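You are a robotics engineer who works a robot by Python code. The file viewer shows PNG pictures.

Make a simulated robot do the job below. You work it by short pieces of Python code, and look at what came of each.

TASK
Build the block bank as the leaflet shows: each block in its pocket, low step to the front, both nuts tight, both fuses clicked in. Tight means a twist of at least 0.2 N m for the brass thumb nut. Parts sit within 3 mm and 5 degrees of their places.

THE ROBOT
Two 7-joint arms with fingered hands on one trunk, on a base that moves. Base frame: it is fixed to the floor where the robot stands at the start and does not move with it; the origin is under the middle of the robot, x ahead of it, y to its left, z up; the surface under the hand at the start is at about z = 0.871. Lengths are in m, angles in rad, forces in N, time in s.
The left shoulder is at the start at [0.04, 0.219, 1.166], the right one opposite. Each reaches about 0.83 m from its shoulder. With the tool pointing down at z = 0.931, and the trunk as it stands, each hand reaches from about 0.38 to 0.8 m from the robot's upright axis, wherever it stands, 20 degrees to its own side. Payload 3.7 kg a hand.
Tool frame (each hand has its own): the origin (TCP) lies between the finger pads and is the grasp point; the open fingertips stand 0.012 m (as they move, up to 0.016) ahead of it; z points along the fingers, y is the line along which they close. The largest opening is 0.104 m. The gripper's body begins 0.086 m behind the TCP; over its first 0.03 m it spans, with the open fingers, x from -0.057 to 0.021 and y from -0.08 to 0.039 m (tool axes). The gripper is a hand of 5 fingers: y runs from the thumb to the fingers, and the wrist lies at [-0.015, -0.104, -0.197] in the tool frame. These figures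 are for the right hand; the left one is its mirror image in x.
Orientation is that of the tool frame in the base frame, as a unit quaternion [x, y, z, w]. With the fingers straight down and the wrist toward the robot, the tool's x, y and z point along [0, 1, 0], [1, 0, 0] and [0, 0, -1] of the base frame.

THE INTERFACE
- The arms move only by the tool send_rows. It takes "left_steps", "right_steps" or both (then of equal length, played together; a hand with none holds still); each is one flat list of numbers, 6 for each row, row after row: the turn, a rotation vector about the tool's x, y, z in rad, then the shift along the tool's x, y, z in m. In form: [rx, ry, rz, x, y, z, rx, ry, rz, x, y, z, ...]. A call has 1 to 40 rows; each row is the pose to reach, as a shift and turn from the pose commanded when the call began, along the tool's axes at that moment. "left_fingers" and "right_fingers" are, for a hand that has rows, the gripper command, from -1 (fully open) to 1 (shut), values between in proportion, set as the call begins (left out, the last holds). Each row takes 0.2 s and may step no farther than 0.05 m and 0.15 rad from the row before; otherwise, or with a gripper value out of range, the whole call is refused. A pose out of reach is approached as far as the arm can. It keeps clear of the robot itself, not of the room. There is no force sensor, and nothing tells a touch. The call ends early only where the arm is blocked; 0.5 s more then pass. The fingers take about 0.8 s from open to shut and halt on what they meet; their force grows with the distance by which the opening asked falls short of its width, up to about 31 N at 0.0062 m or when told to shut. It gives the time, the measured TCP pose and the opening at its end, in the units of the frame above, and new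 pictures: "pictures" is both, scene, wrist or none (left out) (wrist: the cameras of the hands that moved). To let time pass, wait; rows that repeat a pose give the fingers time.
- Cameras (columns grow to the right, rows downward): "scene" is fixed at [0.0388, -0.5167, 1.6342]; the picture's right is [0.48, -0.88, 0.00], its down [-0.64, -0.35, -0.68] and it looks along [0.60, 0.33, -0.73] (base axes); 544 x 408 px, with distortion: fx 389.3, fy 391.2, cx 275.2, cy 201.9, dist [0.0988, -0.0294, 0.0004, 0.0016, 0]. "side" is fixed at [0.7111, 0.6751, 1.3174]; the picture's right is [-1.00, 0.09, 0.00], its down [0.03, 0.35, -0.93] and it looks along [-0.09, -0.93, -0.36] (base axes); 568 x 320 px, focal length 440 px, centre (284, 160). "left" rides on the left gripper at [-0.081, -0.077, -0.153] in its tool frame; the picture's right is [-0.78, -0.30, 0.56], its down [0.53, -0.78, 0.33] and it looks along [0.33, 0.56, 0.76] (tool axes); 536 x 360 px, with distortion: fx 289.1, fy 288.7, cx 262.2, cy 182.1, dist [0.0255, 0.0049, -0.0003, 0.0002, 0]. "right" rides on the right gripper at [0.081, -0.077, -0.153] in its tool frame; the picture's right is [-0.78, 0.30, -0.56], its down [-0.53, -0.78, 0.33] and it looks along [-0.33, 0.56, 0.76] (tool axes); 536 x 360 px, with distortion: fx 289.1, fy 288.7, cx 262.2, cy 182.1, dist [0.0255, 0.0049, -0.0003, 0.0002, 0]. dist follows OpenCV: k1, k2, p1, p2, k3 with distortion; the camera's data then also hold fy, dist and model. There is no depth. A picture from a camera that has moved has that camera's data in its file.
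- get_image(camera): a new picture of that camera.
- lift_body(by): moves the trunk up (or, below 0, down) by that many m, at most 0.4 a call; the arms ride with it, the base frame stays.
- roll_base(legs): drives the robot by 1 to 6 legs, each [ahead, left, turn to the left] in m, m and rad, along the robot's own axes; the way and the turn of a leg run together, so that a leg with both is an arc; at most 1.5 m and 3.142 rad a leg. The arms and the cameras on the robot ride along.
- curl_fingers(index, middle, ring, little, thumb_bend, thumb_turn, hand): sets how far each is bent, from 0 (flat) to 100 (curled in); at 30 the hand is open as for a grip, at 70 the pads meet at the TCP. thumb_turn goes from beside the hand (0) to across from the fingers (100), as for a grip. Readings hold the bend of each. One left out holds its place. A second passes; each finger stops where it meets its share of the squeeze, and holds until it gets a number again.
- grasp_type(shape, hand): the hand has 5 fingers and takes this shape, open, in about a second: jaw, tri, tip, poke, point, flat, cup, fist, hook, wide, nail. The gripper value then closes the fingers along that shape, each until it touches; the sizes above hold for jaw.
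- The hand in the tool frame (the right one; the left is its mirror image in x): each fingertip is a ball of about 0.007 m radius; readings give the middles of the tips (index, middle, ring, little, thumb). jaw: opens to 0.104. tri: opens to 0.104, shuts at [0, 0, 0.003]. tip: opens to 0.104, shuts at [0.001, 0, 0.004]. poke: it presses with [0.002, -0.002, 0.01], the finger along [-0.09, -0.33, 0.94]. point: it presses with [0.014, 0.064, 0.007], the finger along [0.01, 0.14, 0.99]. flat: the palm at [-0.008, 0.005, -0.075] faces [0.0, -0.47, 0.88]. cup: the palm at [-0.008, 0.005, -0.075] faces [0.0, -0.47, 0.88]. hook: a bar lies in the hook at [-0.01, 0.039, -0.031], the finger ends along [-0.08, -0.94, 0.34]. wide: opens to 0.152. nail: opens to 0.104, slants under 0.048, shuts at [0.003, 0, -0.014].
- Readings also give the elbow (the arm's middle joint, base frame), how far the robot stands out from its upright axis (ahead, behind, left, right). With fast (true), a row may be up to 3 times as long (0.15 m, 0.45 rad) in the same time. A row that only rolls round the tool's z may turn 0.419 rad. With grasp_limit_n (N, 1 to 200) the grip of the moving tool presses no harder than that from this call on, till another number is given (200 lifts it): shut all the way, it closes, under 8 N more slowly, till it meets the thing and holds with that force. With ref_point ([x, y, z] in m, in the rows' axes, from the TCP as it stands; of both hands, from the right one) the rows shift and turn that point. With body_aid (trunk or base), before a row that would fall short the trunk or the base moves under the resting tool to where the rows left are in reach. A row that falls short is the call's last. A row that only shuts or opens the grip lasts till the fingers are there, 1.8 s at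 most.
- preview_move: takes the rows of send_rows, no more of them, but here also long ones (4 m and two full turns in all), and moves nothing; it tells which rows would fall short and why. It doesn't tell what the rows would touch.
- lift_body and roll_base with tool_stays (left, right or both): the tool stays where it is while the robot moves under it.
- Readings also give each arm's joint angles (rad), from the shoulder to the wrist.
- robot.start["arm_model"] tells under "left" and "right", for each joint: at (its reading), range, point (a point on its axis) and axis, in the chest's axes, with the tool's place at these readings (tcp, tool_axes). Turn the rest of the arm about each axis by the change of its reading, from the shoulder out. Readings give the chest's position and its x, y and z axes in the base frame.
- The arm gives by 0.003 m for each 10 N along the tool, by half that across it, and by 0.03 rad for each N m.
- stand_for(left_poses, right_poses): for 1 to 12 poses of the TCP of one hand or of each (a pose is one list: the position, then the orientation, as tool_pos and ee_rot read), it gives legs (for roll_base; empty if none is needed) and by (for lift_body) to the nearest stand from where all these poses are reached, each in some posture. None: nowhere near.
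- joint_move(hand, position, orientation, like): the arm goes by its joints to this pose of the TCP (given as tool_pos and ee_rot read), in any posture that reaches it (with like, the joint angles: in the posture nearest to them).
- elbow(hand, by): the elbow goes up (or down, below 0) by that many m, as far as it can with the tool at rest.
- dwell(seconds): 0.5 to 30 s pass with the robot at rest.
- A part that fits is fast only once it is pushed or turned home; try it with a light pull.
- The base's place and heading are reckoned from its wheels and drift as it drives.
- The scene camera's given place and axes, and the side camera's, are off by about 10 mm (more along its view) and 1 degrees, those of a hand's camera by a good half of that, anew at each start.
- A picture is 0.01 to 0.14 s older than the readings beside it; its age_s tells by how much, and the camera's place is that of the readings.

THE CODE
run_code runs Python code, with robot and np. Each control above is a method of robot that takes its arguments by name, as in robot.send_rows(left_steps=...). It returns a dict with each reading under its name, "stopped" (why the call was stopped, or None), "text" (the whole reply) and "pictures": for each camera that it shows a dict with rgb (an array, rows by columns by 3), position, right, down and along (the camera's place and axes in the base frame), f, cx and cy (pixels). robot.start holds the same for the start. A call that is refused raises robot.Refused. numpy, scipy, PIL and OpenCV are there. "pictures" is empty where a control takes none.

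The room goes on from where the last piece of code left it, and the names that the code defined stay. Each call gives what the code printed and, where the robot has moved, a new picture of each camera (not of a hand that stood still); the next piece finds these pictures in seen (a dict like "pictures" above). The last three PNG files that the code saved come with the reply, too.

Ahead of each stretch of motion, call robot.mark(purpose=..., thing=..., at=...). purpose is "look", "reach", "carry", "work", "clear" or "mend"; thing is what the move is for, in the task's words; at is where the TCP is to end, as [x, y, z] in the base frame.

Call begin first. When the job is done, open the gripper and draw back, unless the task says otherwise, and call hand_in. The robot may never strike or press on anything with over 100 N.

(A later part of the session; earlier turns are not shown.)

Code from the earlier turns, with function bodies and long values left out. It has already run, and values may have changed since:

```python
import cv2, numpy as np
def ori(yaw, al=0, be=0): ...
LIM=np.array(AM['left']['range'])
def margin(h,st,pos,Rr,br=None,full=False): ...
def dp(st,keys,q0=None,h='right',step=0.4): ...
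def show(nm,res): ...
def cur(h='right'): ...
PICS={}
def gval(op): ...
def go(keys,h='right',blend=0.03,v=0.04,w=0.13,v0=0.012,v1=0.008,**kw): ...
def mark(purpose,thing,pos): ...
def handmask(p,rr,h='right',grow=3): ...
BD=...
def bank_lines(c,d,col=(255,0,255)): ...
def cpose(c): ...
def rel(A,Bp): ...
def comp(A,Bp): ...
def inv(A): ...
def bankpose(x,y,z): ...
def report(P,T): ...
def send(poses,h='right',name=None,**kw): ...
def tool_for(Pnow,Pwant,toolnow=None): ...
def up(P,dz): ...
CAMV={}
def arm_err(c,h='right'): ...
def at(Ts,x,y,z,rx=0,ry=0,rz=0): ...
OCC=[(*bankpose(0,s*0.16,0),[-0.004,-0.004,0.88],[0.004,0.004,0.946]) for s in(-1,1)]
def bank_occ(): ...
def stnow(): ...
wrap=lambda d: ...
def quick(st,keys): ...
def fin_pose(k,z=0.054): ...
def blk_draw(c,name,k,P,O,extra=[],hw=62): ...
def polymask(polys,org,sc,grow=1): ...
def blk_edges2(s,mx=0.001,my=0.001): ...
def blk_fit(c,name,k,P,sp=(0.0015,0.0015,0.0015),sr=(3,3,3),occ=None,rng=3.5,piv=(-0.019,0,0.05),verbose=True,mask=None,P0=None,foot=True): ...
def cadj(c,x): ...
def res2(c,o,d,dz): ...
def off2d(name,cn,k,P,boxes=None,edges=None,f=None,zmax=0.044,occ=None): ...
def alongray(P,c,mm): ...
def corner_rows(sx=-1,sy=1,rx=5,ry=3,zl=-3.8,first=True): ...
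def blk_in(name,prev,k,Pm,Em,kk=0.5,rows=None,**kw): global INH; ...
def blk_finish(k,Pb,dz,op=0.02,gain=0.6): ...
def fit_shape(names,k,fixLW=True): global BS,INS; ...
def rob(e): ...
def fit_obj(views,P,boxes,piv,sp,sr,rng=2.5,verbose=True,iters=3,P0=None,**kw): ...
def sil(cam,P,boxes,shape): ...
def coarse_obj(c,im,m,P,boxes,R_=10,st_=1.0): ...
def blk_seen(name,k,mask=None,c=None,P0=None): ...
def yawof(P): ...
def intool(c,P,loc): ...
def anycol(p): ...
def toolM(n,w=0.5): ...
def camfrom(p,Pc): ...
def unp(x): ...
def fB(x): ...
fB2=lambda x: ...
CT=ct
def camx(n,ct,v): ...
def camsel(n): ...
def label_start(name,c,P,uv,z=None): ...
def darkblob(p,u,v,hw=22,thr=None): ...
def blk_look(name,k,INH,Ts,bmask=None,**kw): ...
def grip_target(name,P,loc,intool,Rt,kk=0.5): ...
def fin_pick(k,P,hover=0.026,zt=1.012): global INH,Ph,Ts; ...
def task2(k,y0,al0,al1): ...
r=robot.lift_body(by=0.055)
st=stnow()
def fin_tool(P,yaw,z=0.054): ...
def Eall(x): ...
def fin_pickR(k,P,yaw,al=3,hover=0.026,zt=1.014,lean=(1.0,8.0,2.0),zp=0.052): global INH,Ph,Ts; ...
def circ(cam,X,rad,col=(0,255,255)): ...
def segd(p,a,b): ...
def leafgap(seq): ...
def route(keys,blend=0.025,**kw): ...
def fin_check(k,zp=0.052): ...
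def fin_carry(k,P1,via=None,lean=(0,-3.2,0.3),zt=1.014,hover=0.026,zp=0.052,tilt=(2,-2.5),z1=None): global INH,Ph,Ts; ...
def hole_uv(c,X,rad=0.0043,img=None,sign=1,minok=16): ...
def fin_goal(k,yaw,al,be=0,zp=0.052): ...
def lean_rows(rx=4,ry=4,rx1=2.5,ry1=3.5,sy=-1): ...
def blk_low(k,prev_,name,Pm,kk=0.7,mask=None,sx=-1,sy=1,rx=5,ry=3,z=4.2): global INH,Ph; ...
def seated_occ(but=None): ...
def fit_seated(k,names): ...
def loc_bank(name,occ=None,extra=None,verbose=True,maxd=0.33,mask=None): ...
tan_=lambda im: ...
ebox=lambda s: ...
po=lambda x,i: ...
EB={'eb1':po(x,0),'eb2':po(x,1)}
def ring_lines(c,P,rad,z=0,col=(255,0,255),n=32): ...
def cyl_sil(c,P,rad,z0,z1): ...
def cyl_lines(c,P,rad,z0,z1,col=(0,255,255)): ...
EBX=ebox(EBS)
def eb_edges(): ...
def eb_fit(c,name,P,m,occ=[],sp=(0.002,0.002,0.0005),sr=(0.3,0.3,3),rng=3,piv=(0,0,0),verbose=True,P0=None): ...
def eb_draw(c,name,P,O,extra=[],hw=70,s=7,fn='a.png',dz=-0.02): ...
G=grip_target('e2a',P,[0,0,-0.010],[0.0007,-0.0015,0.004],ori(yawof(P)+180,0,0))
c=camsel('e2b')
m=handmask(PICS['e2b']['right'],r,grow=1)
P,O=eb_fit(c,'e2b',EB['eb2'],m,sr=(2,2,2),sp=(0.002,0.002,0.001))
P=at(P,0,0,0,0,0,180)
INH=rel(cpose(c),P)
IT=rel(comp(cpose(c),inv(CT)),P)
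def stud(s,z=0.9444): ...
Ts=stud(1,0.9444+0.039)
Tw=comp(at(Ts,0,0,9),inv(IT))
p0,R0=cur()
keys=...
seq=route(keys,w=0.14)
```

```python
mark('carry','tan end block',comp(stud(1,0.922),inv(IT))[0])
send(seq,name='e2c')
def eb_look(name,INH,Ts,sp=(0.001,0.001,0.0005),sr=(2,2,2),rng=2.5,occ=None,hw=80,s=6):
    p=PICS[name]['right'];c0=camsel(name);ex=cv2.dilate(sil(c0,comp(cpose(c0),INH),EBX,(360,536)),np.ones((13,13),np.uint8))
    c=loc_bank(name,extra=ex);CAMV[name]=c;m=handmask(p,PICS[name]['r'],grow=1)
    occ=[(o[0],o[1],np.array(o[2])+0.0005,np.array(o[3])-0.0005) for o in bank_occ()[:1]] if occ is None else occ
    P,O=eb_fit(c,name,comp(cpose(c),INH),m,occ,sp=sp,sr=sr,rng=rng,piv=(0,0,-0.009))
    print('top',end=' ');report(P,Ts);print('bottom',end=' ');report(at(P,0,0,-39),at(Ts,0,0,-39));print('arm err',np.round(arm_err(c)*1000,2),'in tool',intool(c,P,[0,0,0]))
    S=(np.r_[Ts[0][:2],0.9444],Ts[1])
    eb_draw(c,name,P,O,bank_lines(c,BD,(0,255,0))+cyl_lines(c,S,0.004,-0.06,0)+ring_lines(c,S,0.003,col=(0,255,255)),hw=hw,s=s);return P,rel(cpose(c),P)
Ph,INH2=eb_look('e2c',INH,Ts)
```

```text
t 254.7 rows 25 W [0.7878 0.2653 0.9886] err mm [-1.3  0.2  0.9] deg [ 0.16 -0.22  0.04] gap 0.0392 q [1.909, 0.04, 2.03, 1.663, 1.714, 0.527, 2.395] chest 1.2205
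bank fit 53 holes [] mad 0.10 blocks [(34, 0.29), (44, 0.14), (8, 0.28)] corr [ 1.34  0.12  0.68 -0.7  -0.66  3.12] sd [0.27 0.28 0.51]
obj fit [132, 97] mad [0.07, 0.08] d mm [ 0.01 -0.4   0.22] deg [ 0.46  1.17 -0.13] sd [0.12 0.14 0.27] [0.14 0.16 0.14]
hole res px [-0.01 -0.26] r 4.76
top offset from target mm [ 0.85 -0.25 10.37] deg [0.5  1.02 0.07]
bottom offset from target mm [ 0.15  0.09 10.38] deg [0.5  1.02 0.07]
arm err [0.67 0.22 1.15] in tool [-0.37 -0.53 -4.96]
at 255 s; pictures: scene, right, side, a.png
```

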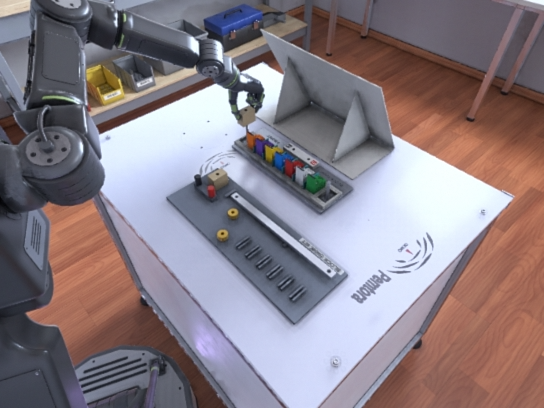

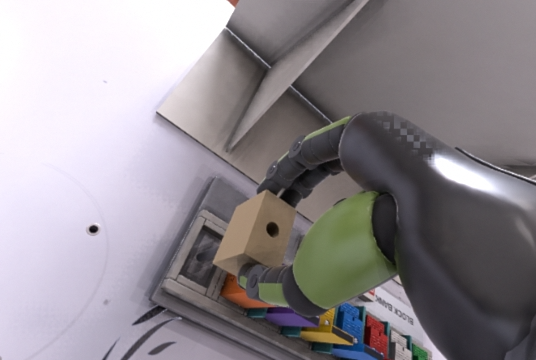

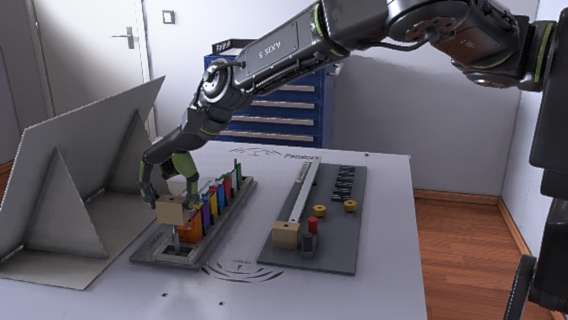

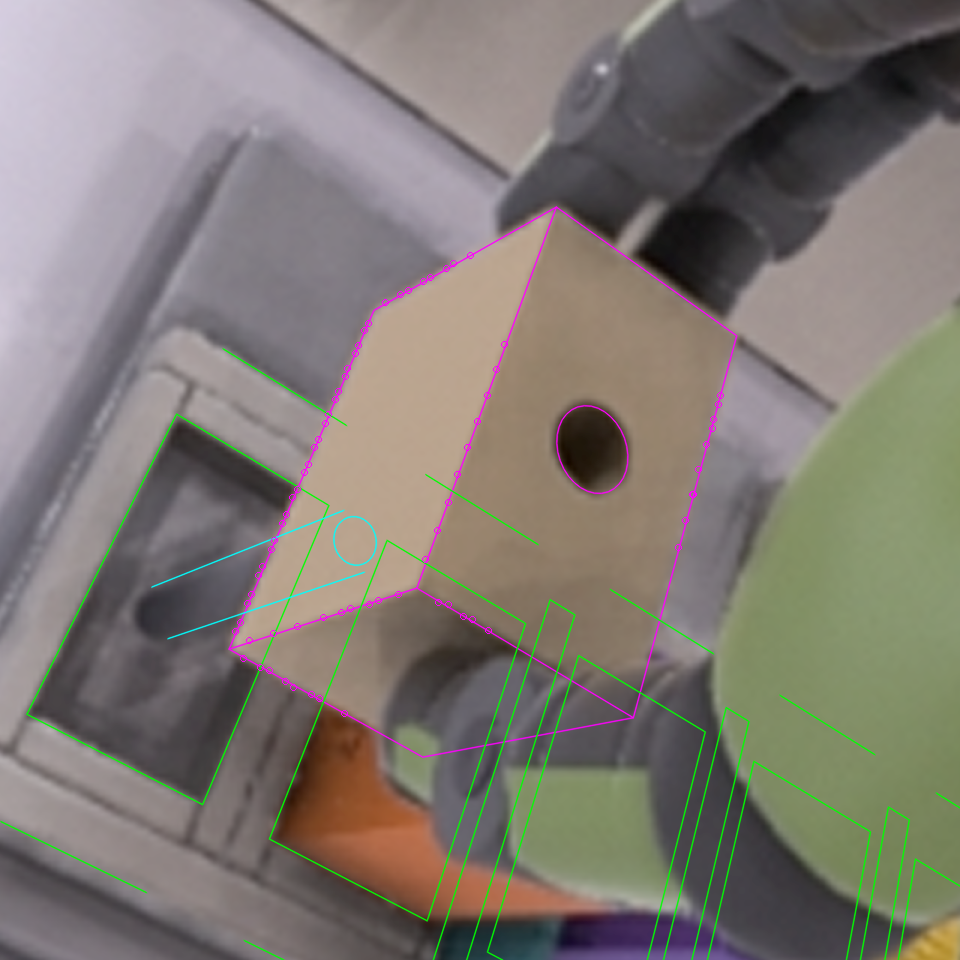

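```python
e=arm_err(CAMV['e2c']);Pn=(Ph[0]-0.3*e,Ph[1])
rows=[tool_for(Pn,at(Ts,0,0,z,rx,ry)) for z,rx,ry in[(5.5,0.2,0.4),(2,0,0),(-0.5,0,0),(-3,0,0),(-6.5,0,0)]]
send(rows,name='e2d');Ph,INH2=eb_look('e2d',INH2,Ts)
```

```text
t 256.1 rows 5 W [0.7882 0.265  0.9718] err mm [-0.4 -0.4  0.7] deg [-0.06  0.2   0.11] gap 0.0392 q [1.871, 0.037, 2.053, 1.669, 1.799, 0.497, 2.334] chest 1.2205
bank fit 55 holes [] mad 0.12 blocks [(27, 0.2), (50, 0.18), (12, 0.26)] corr [-0.08 -1.01  0.35 -1.78  0.47  3.61] sd [0.24 0.26 0.5 ]
obj fit [130, 93] mad [0.11, 0.11] d mm [-0.01  0.06  0.09] deg [ 0.92  0.04 -0.1 ] sd [0.13 0.14 0.29] [0.14 0.17 0.14]
hole res px [-0.05 -0.39] r 4.74
top offset from target mm [-0.69 -1.43 -6.53] deg [ 0.74  0.32 -0.04]
bottom offset from target mm [-0.9  -0.93 -6.53] deg [ 0.74  0.32 -0.04]
arm err [-0.27 -1.2   0.68] in tool [-0.46 -0.53 -5.05]
at 256 s; pictures: scene, right, side, a.png
```

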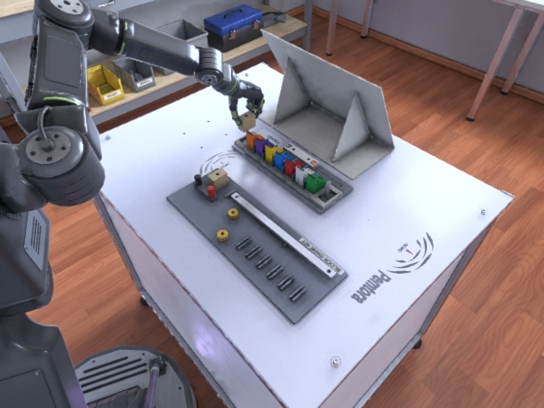

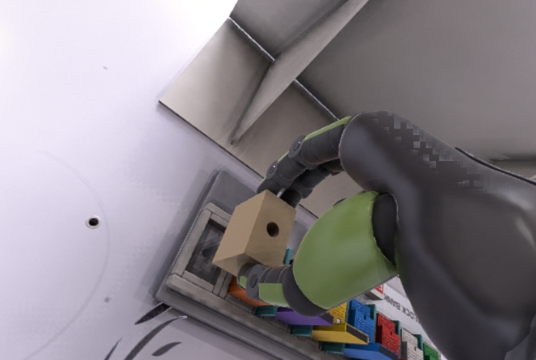

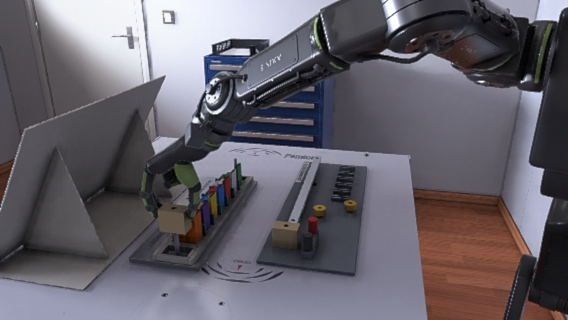

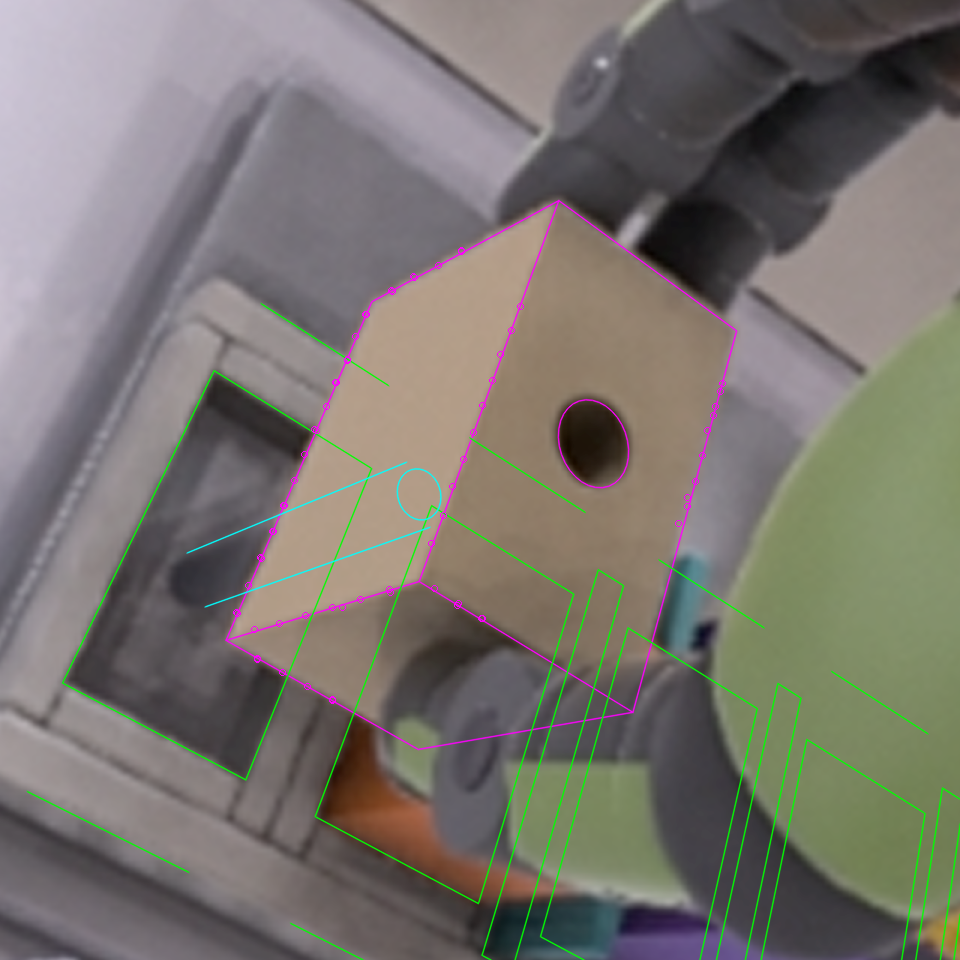

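```python
e=arm_err(CAMV['e2d']);Pn=(Ph[0]-0.35*e,Ph[1])
rows=[tool_for(Pn,at(Ts,0,0,z)) for z in[-12,-22,-33,-42,-47,-50,-53.5]]
send(rows,name='e2e');Ph,INH2=eb_look('e2e',INH2,Ts)
```

```text
t 258.1 rows 7 W [0.789  0.2648 0.9251] err mm [-0.2 -1.6  0.7] deg [ 0.02 -0.    0.07] gap 0.0392 q [1.756, 0.051, 2.094, 1.625, 1.958, 0.464, 2.26] chest 1.2205
bank fit 38 holes [] mad 0.11 blocks [(11, 1.09), (23, 0.34), (16, 0.59), (8, 0.37)] corr [ 3.26  0.71  1.36 -0.79  0.05  1.21] sd [0.19 0.62 0.6 ]
obj fit [81, 36] mad [0.1, 0.21] d mm [-0.06 -0.41  0.04] deg [-0.33  0.14  0.63] sd [0.39 0.28 0.42] [0.49 0.5  0.33]
hole res px [-0.22 -0.17] r 4.86
top offset from target mm [  3.27   0.34 -52.21] deg [-0.23  0.02  0.47]
bottom offset from target mm [  3.26   0.19 -52.21] deg [-0.23  0.02  0.47]
arm err [ 3.15 -0.09  1.71] in tool [-0.82 -0.58 -5.08]
at 258 s; pictures: scene, right, side, a.png
```

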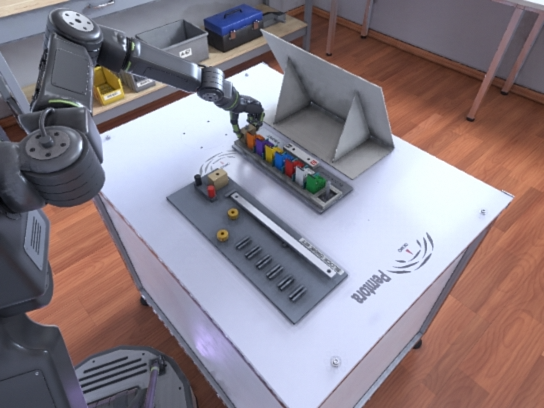

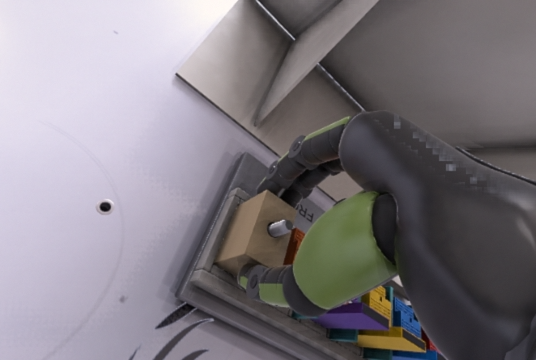

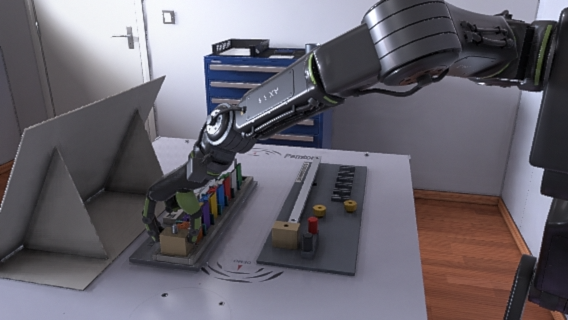

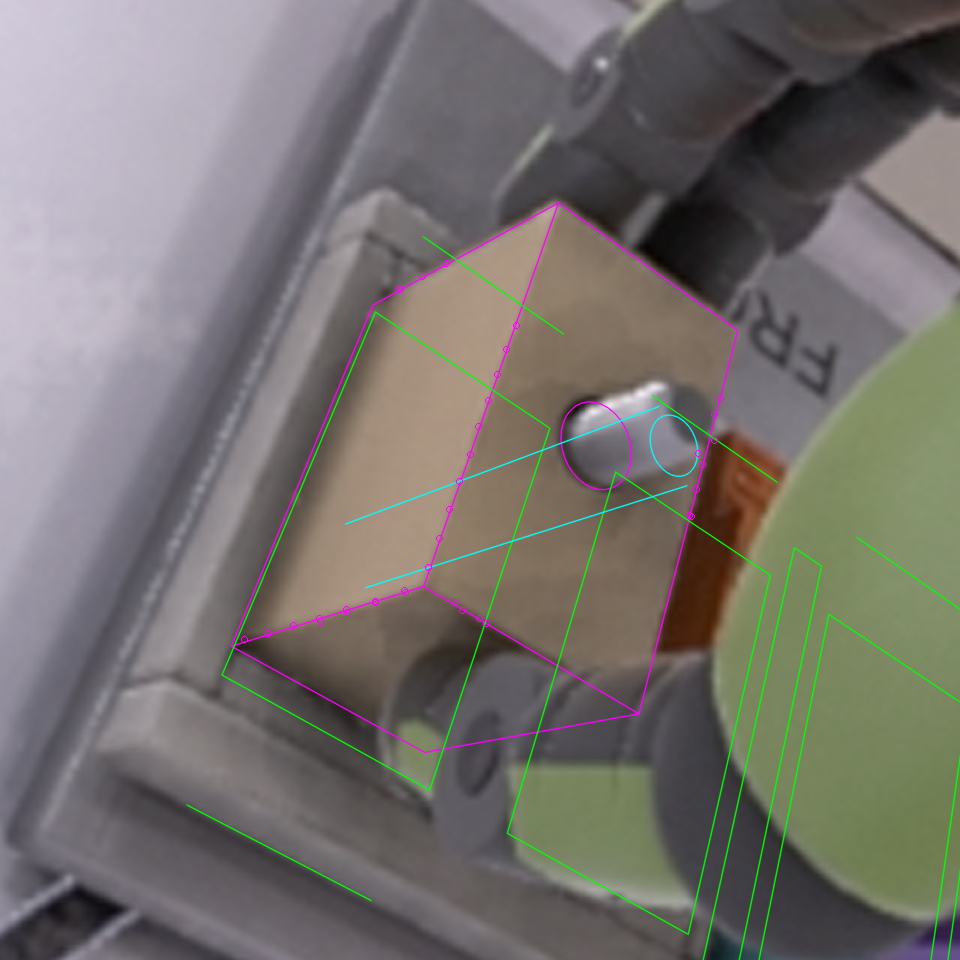

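```python
del CAMV['e2e']
p0,R0=cur()
send([(p0+[0,-0.0003,-0.005],R0),(p0+[0,-0.0005,-0.0087],R0)],name='e2f')
p0,R0=cur();mark('clear','tan end block',p0+[0,0,0.055])
send([(p0,R0)],fing=gval(0.056),name='e2r')
print(r['right_fingertips'])
c=camsel('e2r');m=handmask(PICS['e2r']['right'],r,grow=1)
P,O=eb_fit(c,'e2r',stud(1,0.922),m,bank_occ()[:1],sp=(0.002,0.002,0.001),sr=(1,1,1));report(P,stud(1,0.922))
eb_draw(c,'e2r',P,O,bank_lines(c,BD,(0,255,0))+cyl_lines(c,stud(1),0.004,-0.06,0)+ring_lines(c,stud(1),0.003,col=(0,255,255)),hw=80,s=6)
```

```text
t 258.9 rows 2 W [0.7888 0.2664 0.9175] err mm [-0.5  0.5  1.8] deg [ 0.2  -0.14  0.07] gap 0.0398 q [1.733, 0.052, 2.1, 1.618, 1.988, 0.463, 2.248] chest 1.2205
t 260.2 rows 1 W [0.7893 0.2654 0.9166] err mm [ 0.  -0.5  0.9] deg [ 0.02 -0.    0.07] gap 0.0565 q [1.731, 0.051, 2.1, 1.62, 1.991, 0.463, 2.244] chest 1.2205
[[0.0086, 0.0346, 0.0038], [-0.009, 0.0362, 0.0039], [-0.0253, -0.0059, -0.0568], [-0.0369, -0.0084, -0.0647], [0.0, -0.0359, 0.0028]]
obj fit [85, 36] mad [0.12, 0.25] d mm [ 1.15 -0.69  0.91] deg [0.43 0.48 0.92] sd [0.43 0.36 0.63] [0.41 0.49 0.3 ]
hole res px [-0.21 -0.25] r 4.92
offset from target mm [ 1.15 -0.69  0.91] deg [0.43 0.48 0.92]
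at 260 s; pictures: scene, right, side, a.png
```

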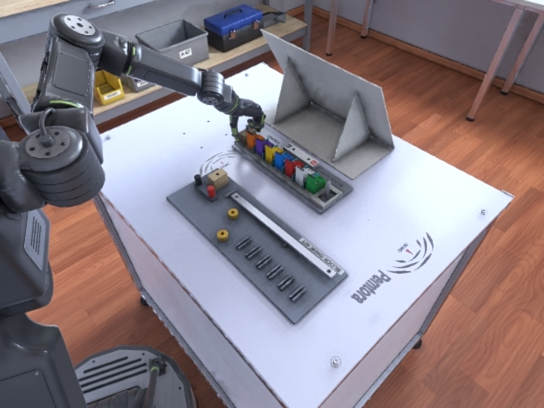

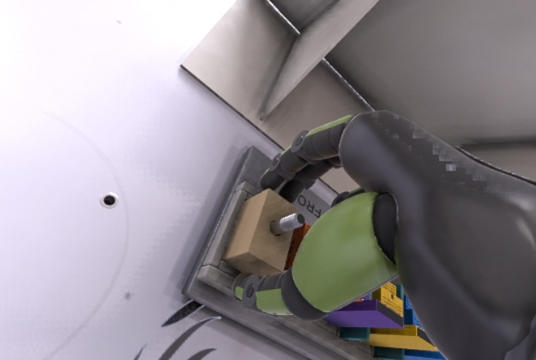

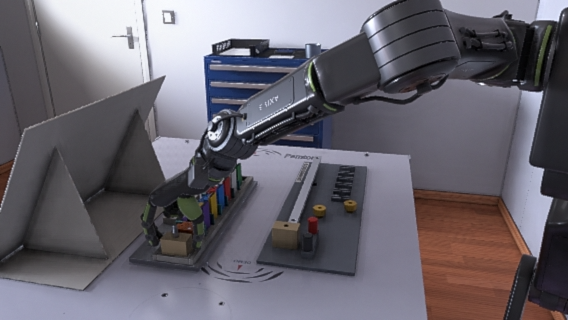

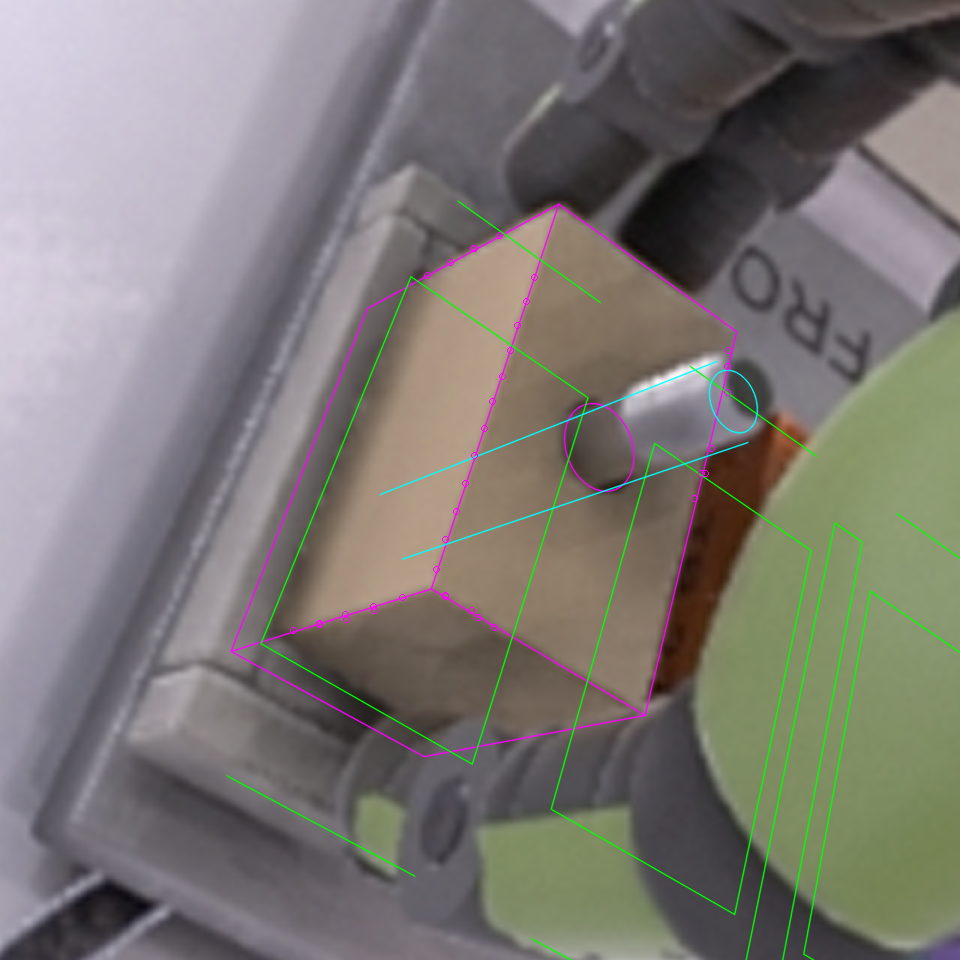

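```python
print(LIM)
Pe=EB['eb1'];q=np.array(r['right_joint angles'])
for al,be in[(0,0),(-5,0),(5,0),(0,5),(0,-5),(0,-10),(0,10)]:
    k=[(*cur()[0],0,0,0),(0.788,0.265,0.975,0,0,0),(0.62,0.185,0.975,-1,al,be),(*(Pe[0]+[0,0,-0.006]),-1,al,be),(0.62,0.18,1.0,-1,al,be),(0.786,-0.054,0.995,0,al,be),(0.786,-0.054,0.917,0,al,be)]
    res=dp(st,k,q);show((al,be),res)
    print(margin('right',st,Pe[0]+[0,0,-0.006],ori(-1,al,be),1,True))
```

```text
[[-1.1519  2.9671]
 [-0.4014  2.5656]
 [-2.5656  2.5656]
 [ 0.0349  2.5133]
 [-2.8623  2.8623]
 [-2.0071  2.0071]
 [-3.002   3.002 ]]
(0, 0) A+p 0.11 -> A+p
(np.float64(0.17682840866916694), array([-0.9227,  1.1858,  0.6139,  2.3364, -2.6143,  1.5672, -1.4413]), array([-0.0392, -0.5153, -0.078 ]))
(-5, 0) A+p 0.06 -> A+p
(np.float64(0.14140360781738748), array([-0.6911,  2.419 , -0.4446,  2.3719, -2.6811,  0.9626, -0.1378]), array([ 0.1991, -0.4333,  0.1678]))
(5, 0) A+p 0.17 -> A+p
(np.float64(0.22078357677290406), array([-0.8811,  1.1592,  0.6496,  2.2925, -2.4994,  1.5626, -1.5306]), array([-0.0419, -0.5126, -0.0854]))
(0, 5) A+p 0.09 -> A+p
(np.float64(0.15813611584405107), array([-0.9444,  1.0862,  0.6591,  2.3551, -2.6542,  1.4902, -1.4735]), array([-0.0643, -0.5034, -0.0925]))
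(0, -5) A+p 0.14 -> A+p
(np.float64(0.2014878547836787), array([-0.8752,  1.2823,  0.5431,  2.3118, -2.5669,  1.6357, -1.4135]), array([-0.0134, -0.524 , -0.0641]))
(0, -10) A+p 0.17 -> A+p
(np.float64(0.23164066359662527), array([-0.8851,  1.415 ,  0.5017,  2.2816, -2.4915,  1.6662, -1.3505]), array([ 0.0177, -0.5319, -0.0382]))
(0, 10) A+p 0.07 -> A+p
(np.float64(0.1458033418430369), array([-0.952 ,  0.9848,  0.691 ,  2.3675, -2.6847,  1.4052, -1.5103]), array([-0.0879, -0.4884, -0.1076]))
at 260 s; pictures: none, as the robot has not moved
```

```python
OCC.append((*stud(1,0.922),EBX[0][0]-0.001,EBX[0][1]+0.001))
p0,R0=cur();Rg=ori(yawof(Pe),2,0);G=(Pe[0]+[0,0,-0.006],Rg)
keys=[(p0+[0,0,0.062],R0),(G[0]+[0.02,0.01,0.065],Rg),up(G,0.034)]
seq=route(keys,blend=0.022)
print([np.round(s[0],3).tolist() for s in seq])
mark('reach','tan end block',G[0])
send(seq,name='e1a')
c=camsel('e1a');CAMV['e1a']=c;m=handmask(PICS['e1a']['right'],r,grow=1)
P,O=eb_fit(c,'e1a',EB['eb1'],m,rng=4);print(P[0],yawof(P));eb_draw(c,'e1a',P,O);print(intool(c,P,[0,0,0]), arm_err(c)*1000)
```

```text
rows 10 leaflet gap 0.126 every row is in reach
[[0.789, 0.266, 0.929], [0.789, 0.266, 0.955], [0.771, 0.257, 0.978], [0.737, 0.241, 0.978], [0.704, 0.226, 0.978], [0.672, 0.21, 0.978], [0.645, 0.198, 0.977], [0.627, 0.189, 0.966], [0.619, 0.185, 0.954], [0.614, 0.183, 0.947]]
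t 263.3 rows 10 W [0.6132 0.1794 0.9468] err mm [-1.1 -3.2 -0.1] deg [-0.42  0.16 -0.17] gap 0.0565 q [2.066, -0.045, 2.262, 2.381, 2.609, 0.651, 1.372] chest 1.2195
obj fit [180, 127] mad [0.11, 0.15] d mm [-0.94  0.21 -0.48] deg [0.5  0.53 0.17] sd [0.1  0.12 0.25] [0.13 0.14 0.15]
hole res px [ 0.1 -0.1] r 4.71
[0.6134 0.1827 0.9184] -0.8338281882236048
[ 1.9   0.63 28.43] [-0.5695 -1.578  -0.0401]
at 263 s; pictures: scene, right, side, a.png
```

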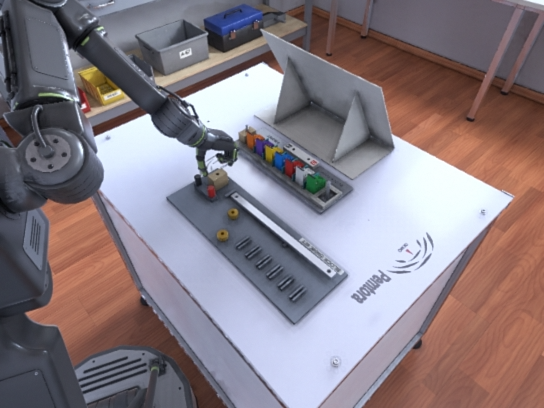

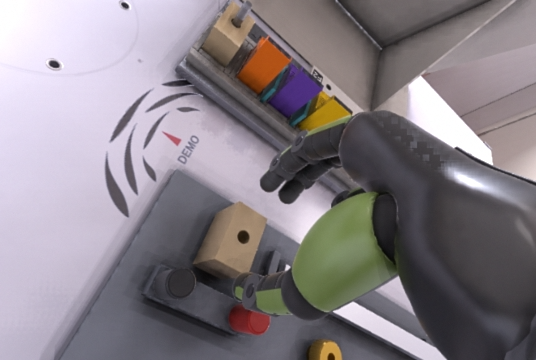

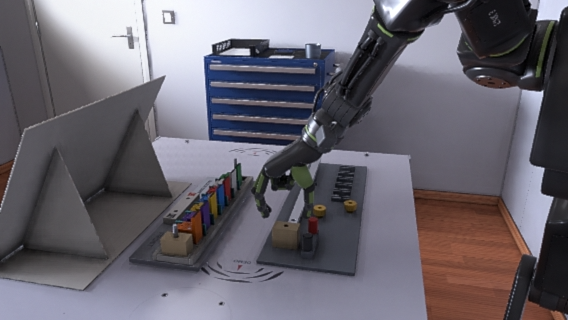

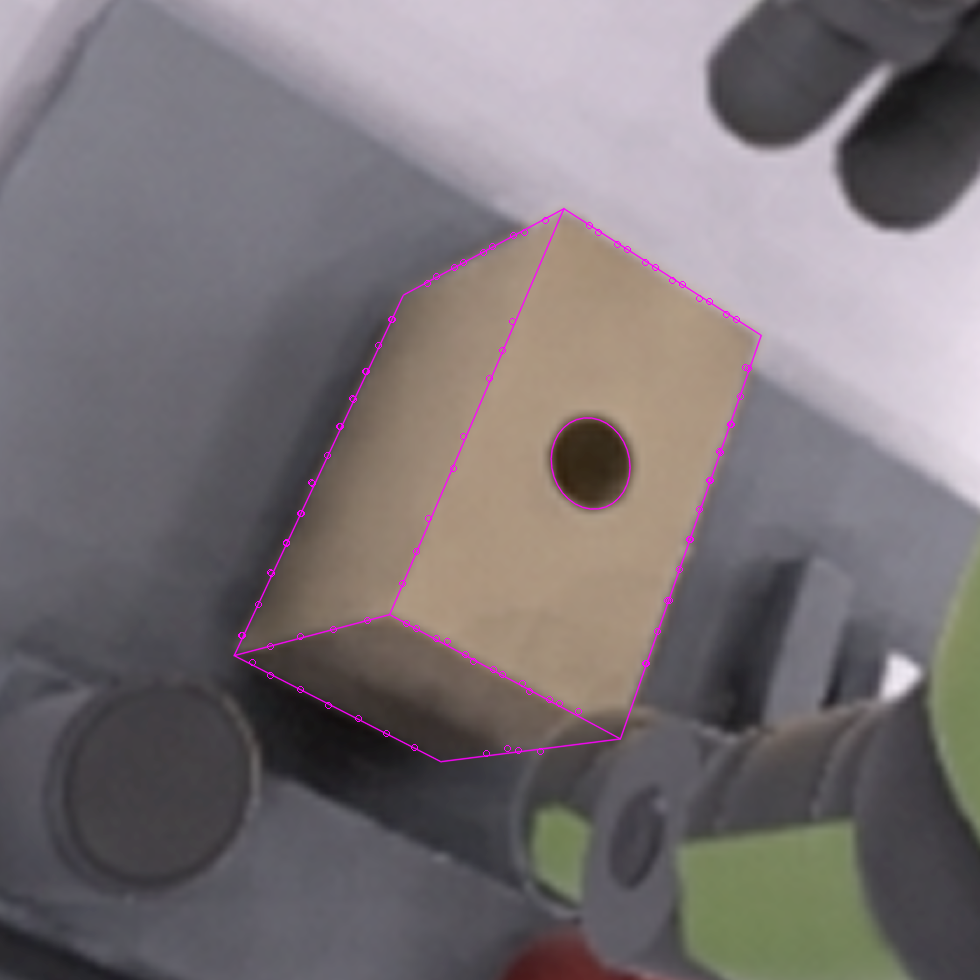

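```python
EB['eb1']=P
G=grip_target('e1a',P,[0,0,-0.010],[0.0005,-0.001,0.004],ori(yawof(P),2,0));print(G[0])
mark('reach','tan end block',G[0])
go([(G[0]+[0,0,0.015],G[1]),G],blend=0.008,v=0.02,v1=0.006)
send([G],fing=1,limit=10,name='e1b')
print(r['right_fingertips'])
c=camsel('e1b');CAMV['e1b']=c;m=handmask(PICS['e1b']['right'],r,grow=1)
P,O=eb_fit(c,'e1b',EB['eb1'],m,sr=(2,2,2),sp=(0.002,0.002,0.001));eb_draw(c,'e1b',P,O);print(intool(c,P,[0,0,0]),P[0],P[1].as_euler('ZYX',degrees=True))
INH=rel(cpose(c),P);IT=rel(comp(cpose(c),inv(CT)),P)
Ts=stud(-1,0.9444+0.039);Tw=comp(at(Ts,0,0,9),inv(IT));p0,R0=cur()
keys=[(p0+[0,0,0.06],R0),(np.array([0.70,0.02,1.005]),Tw[1]),(Tw[0]+[-0.015,0,0.016],Tw[1]),Tw]
seq=route(keys);print([np.round(s[0],3).tolist() for s in seq])
```

```text
[0.6148 0.1831 0.9124]
t 264.3 rows 3 W [0.6149 0.1826 0.9123] err mm [ 0.1 -0.5 -0.1] deg [-0.32  0.09  0.07] gap 0.0565 q [1.951, -0.019, 2.321, 2.335, 2.726, 0.702, 1.337] chest 1.2192
t 265.4 rows 1 W [0.615  0.1823 0.9123] err mm [ 0.2 -0.8 -0.1] deg [-0.32  0.09  0.07] gap 0.041 q [1.951, -0.019, 2.321, 2.335, 2.726, 0.7, 1.337] chest 1.2192
[[0.009, 0.0275, 0.0041], [-0.0093, 0.0265, 0.0035], [-0.0248, -0.0067, -0.0584], [-0.0369, -0.008, -0.0646], [0.0, -0.0299, 0.0028]]
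obj fit [113, 76] mad [0.1, 0.08] d mm [ 0.51 -1.38 -0.05] deg [ 0.26 -0.03 -0.27] sd [0.15 0.2  0.37] [0.17 0.2  0.15]
hole res px [ 0.08 -0.48] r 4.77
[-1.36 -1.13 -5.95] [0.6139 0.1814 0.9183] [-1.1084  0.501   0.7529]
rows 12 leaflet gap 0.119 every row is in reach
[[0.615, 0.183, 0.927], [0.615, 0.182, 0.955], [0.628, 0.158, 0.977], [0.646, 0.124, 0.984], [0.663, 0.09, 0.991], [0.681, 0.056, 0.998], [0.7, 0.023, 1.004], [0.726, -0.006, 1.004], [0.749, -0.03, 1.003], [0.767, -0.048, 1.002], [0.78, -0.053, 0.993], [0.787, -0.053, 0.986]]
at 265 s; pictures: scene, right, side, a.png
```

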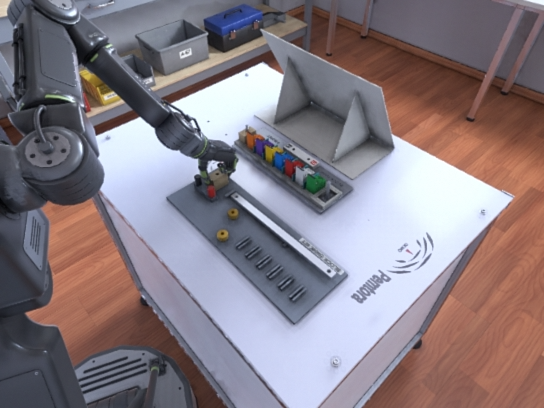

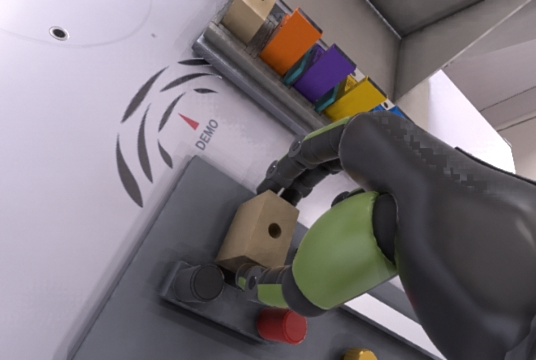

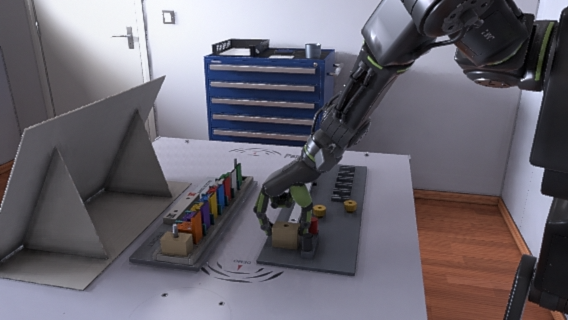

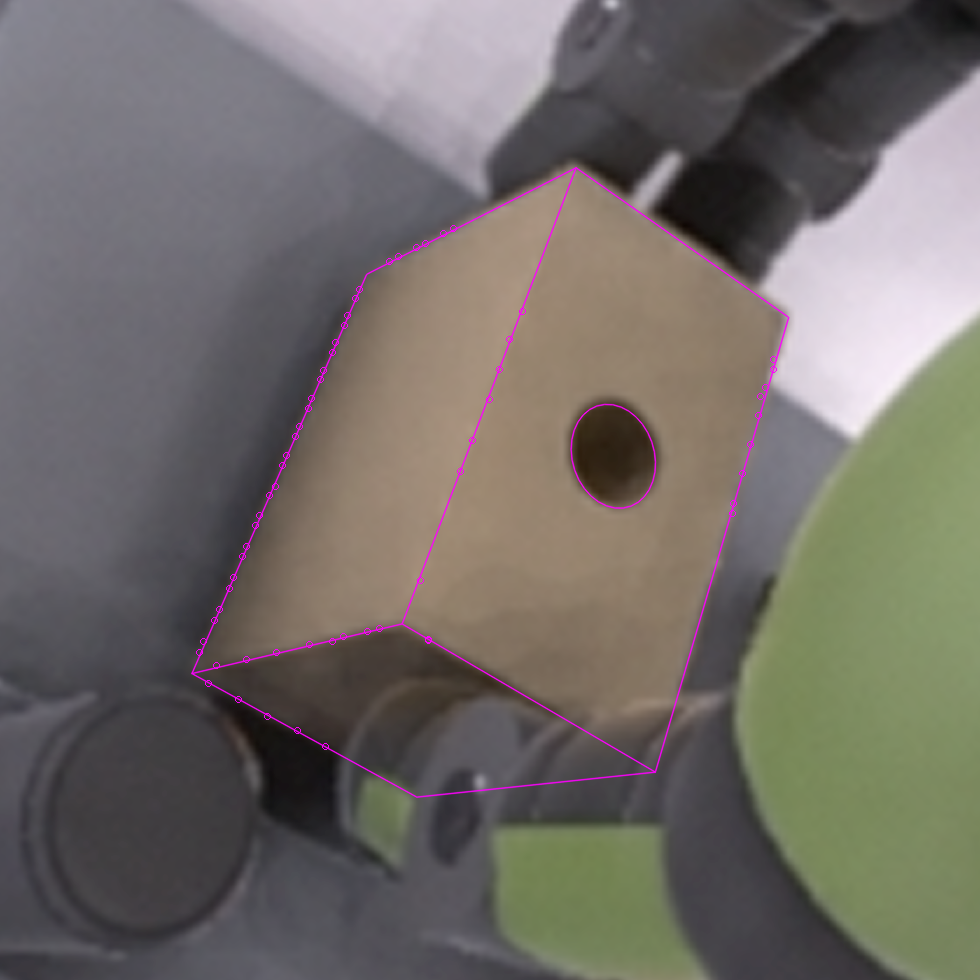

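```python
mark('carry','tan end block',comp(stud(-1,0.922),inv(IT))[0])
send(seq,name='e1c');Ph,INH2=eb_look('e1c',INH,Ts)
```

```text
t 268.3 rows 12 W [ 0.786  -0.051   0.9861] err mm [-0.9  1.9 -0.3] deg [-0.08  0.19 -0.05] gap 0.0399 q [2.4, 0.745, 1.749, 1.719, 1.827, 0.646, 1.442] chest 1.2194
bank fit 76 holes [[0.06, 0.06], [-0.04, 0.14]] mad 0.15 blocks [(58, 0.35), (96, 0.29), (85, 0.26), (72, 0.25)] corr [ 0.02  2.54 -0.77 -4.63  1.7   0.18] sd [0.13 0.14 0.31]
obj fit [116, 89] mad [0.14, 0.12] d mm [0.48 0.26 0.07] deg [0.37 0.59 0.06] sd [0.12 0.15 0.29] [0.16 0.17 0.16]
hole res px [ 0.07 -0.48] r 4.76
top offset from target mm [0.15 3.72 8.15] deg [0.06 0.78 0.04]
bottom offset from target mm [-0.39  3.76  8.16] deg [0.06 0.78 0.04]
arm err [-0.42  3.48 -0.92] in tool [-1.16 -0.56 -6.04]
at 268 s; pictures: scene, right, side, a.png
```

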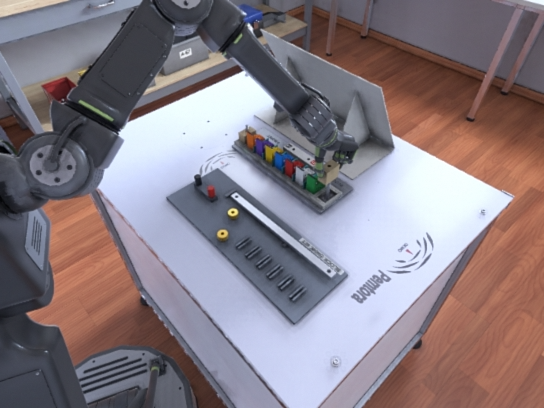

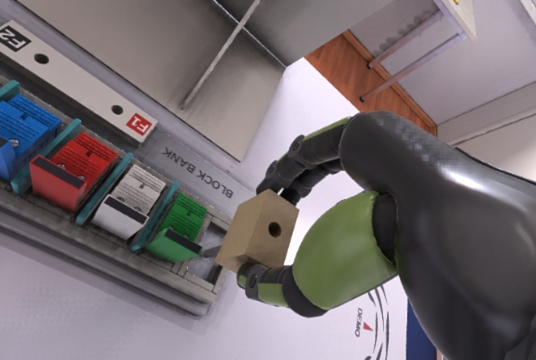

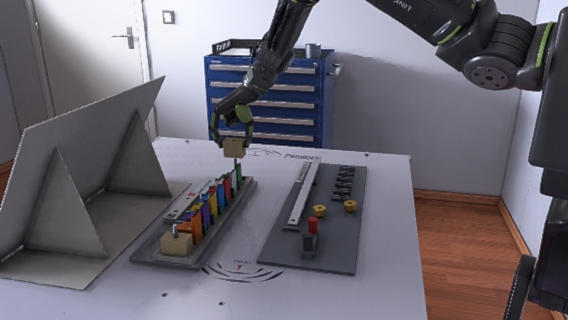

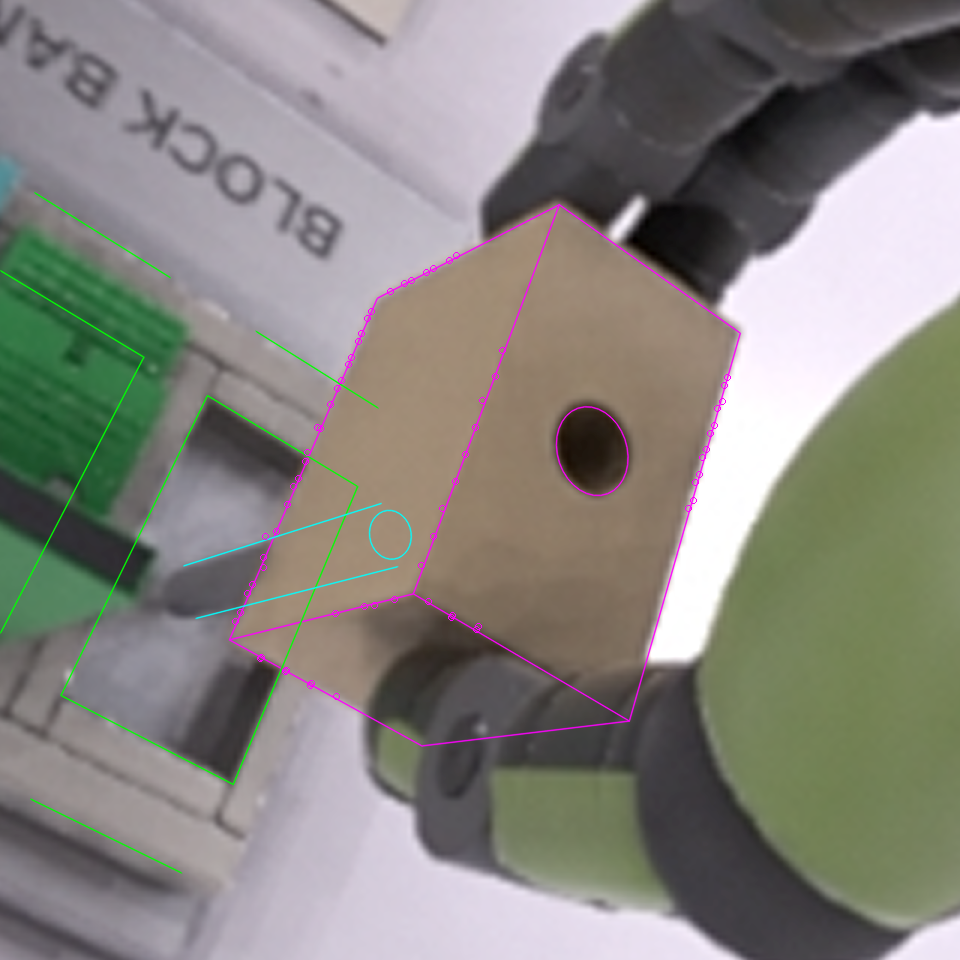

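```python
e=arm_err(CAMV['e1c']);Pn=(Ph[0]-0.2*e,Ph[1])
rows=[tool_for(Pn,at(Ts,0,y,z,rx,ry)) for y,z,rx,ry in[(0.8,5.5,0,0.3),(0,2.5,0,0)]]
send(rows,name='e1d');Ph,INH2=eb_look('e1d',INH2,Ts)
```

```text
t 270.0 rows 2 W [ 0.7856 -0.0551  0.9809] err mm [-1.1  0.8  0.3] deg [-0.08  0.31  0.  ] gap 0.0396 q [2.398, 0.763, 1.751, 1.719, 1.868, 0.651, 1.398] chest 1.2194
bank fit 80 holes [[0.11, 0.12], [-0.08, 0.1]] mad 0.15 blocks [(42, 0.39), (101, 0.27), (89, 0.23), (75, 0.25)] corr [ 0.65  1.27 -0.41 -4.41  1.77 -0.55] sd [0.12 0.13 0.3 ]
obj fit [125, 92] mad [0.12, 0.2] d mm [-0.17  0.46 -0.02] deg [-0.17 -0.31 -0.77] sd [0.12 0.16 0.29] [0.16 0.17 0.16]
hole res px [-0.   -0.44] r 4.75
top offset from target mm [ 0.2  -0.62  2.98] deg [-0.16 -0.24 -0.79]
bottom offset from target mm [ 0.37 -0.73  2.98] deg [-0.16 -0.24 -0.79]
arm err [ 0.08  1.67 -0.24] in tool [-0.67 -0.77 -6.03]
at 270 s; pictures: scene, right, side, a.png
```

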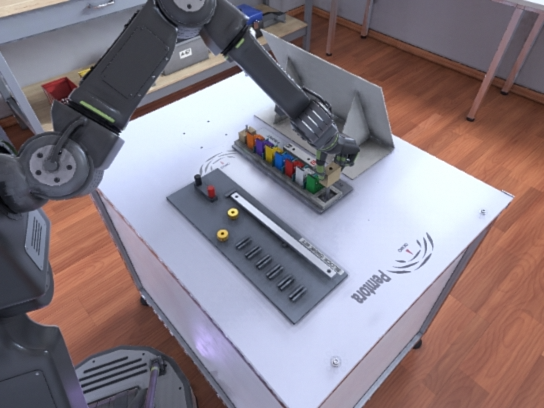

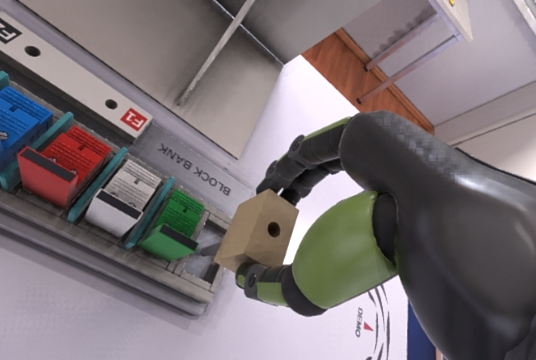

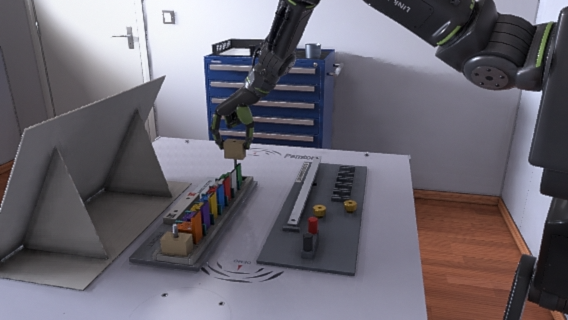

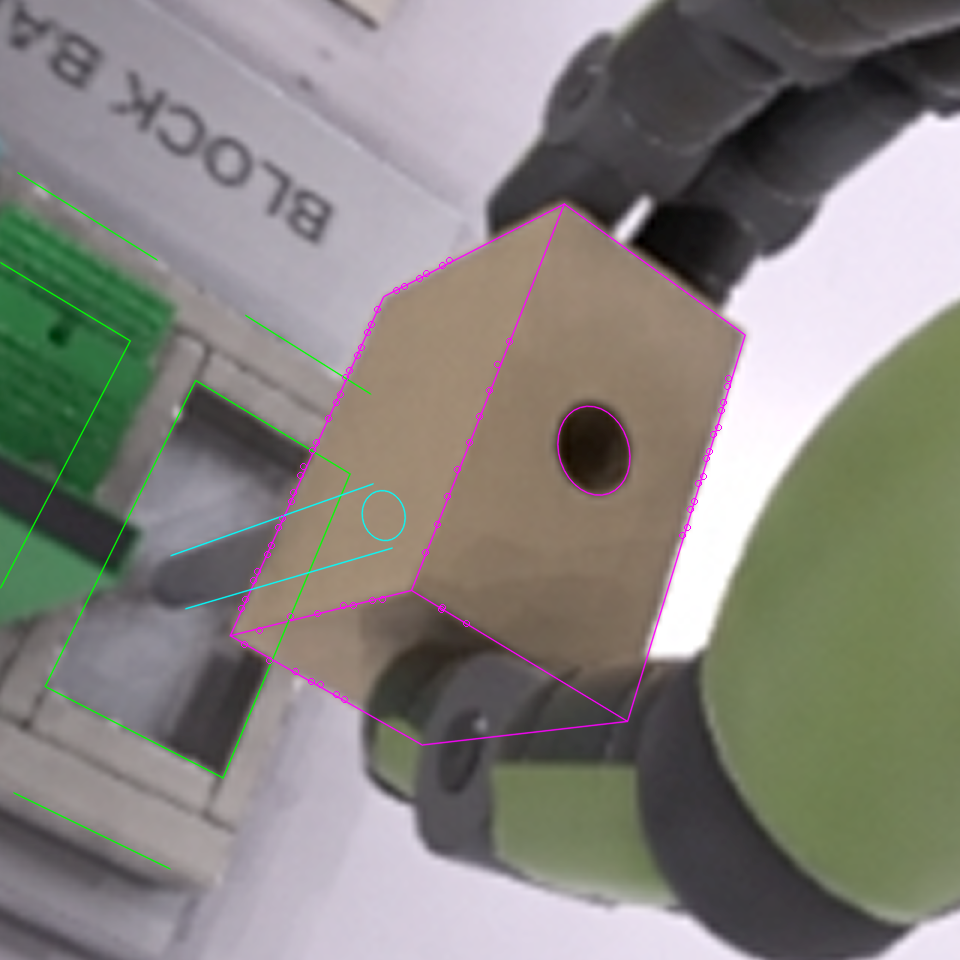

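```python
Pn=at(Ph,0,0.2,0,0,0,0.4)
rows=[tool_for(Pn,at(Ts,0,0,z)) for z in[1,-1,-3.5,-7]]
send(rows,name='e1e');Ph,INH2=eb_look('e1e',INH2,Ts)
```

```text
t 271.1 rows 4 W [ 0.7876 -0.0544  0.9715] err mm [1.2 1.1 0.9] deg [-0.3  -0.02  0.19] gap 0.0396 q [2.388, 0.784, 1.77, 1.712, 1.894, 0.649, 1.365] chest 1.2194
bank fit 81 holes [[0.04, 0.17]] mad 0.12 blocks [(46, 0.6), (102, 0.32), (92, 0.22), (75, 0.21)] corr [-0.37  0.91  0.17 -3.67  2.07 -0.26] sd [0.12 0.13 0.31]
obj fit [113, 86] mad [0.12, 0.16] d mm [-0.01 -0.02 -0.09] deg [ 0.03  0.07 -0.05] sd [0.13 0.16 0.3 ] [0.17 0.2  0.16]
hole res px [ 0.05 -0.48] r 4.78
top offset from target mm [ 0.13 -0.44 -6.23] deg [-0.03 -0.08 -0.34]
bottom offset from target mm [ 0.18 -0.46 -6.23] deg [-0.03 -0.08 -0.34]
arm err [0.21 1.46 0.63] in tool [-0.69 -0.77 -5.94]
at 271 s; pictures: scene, right, side, a.png
```

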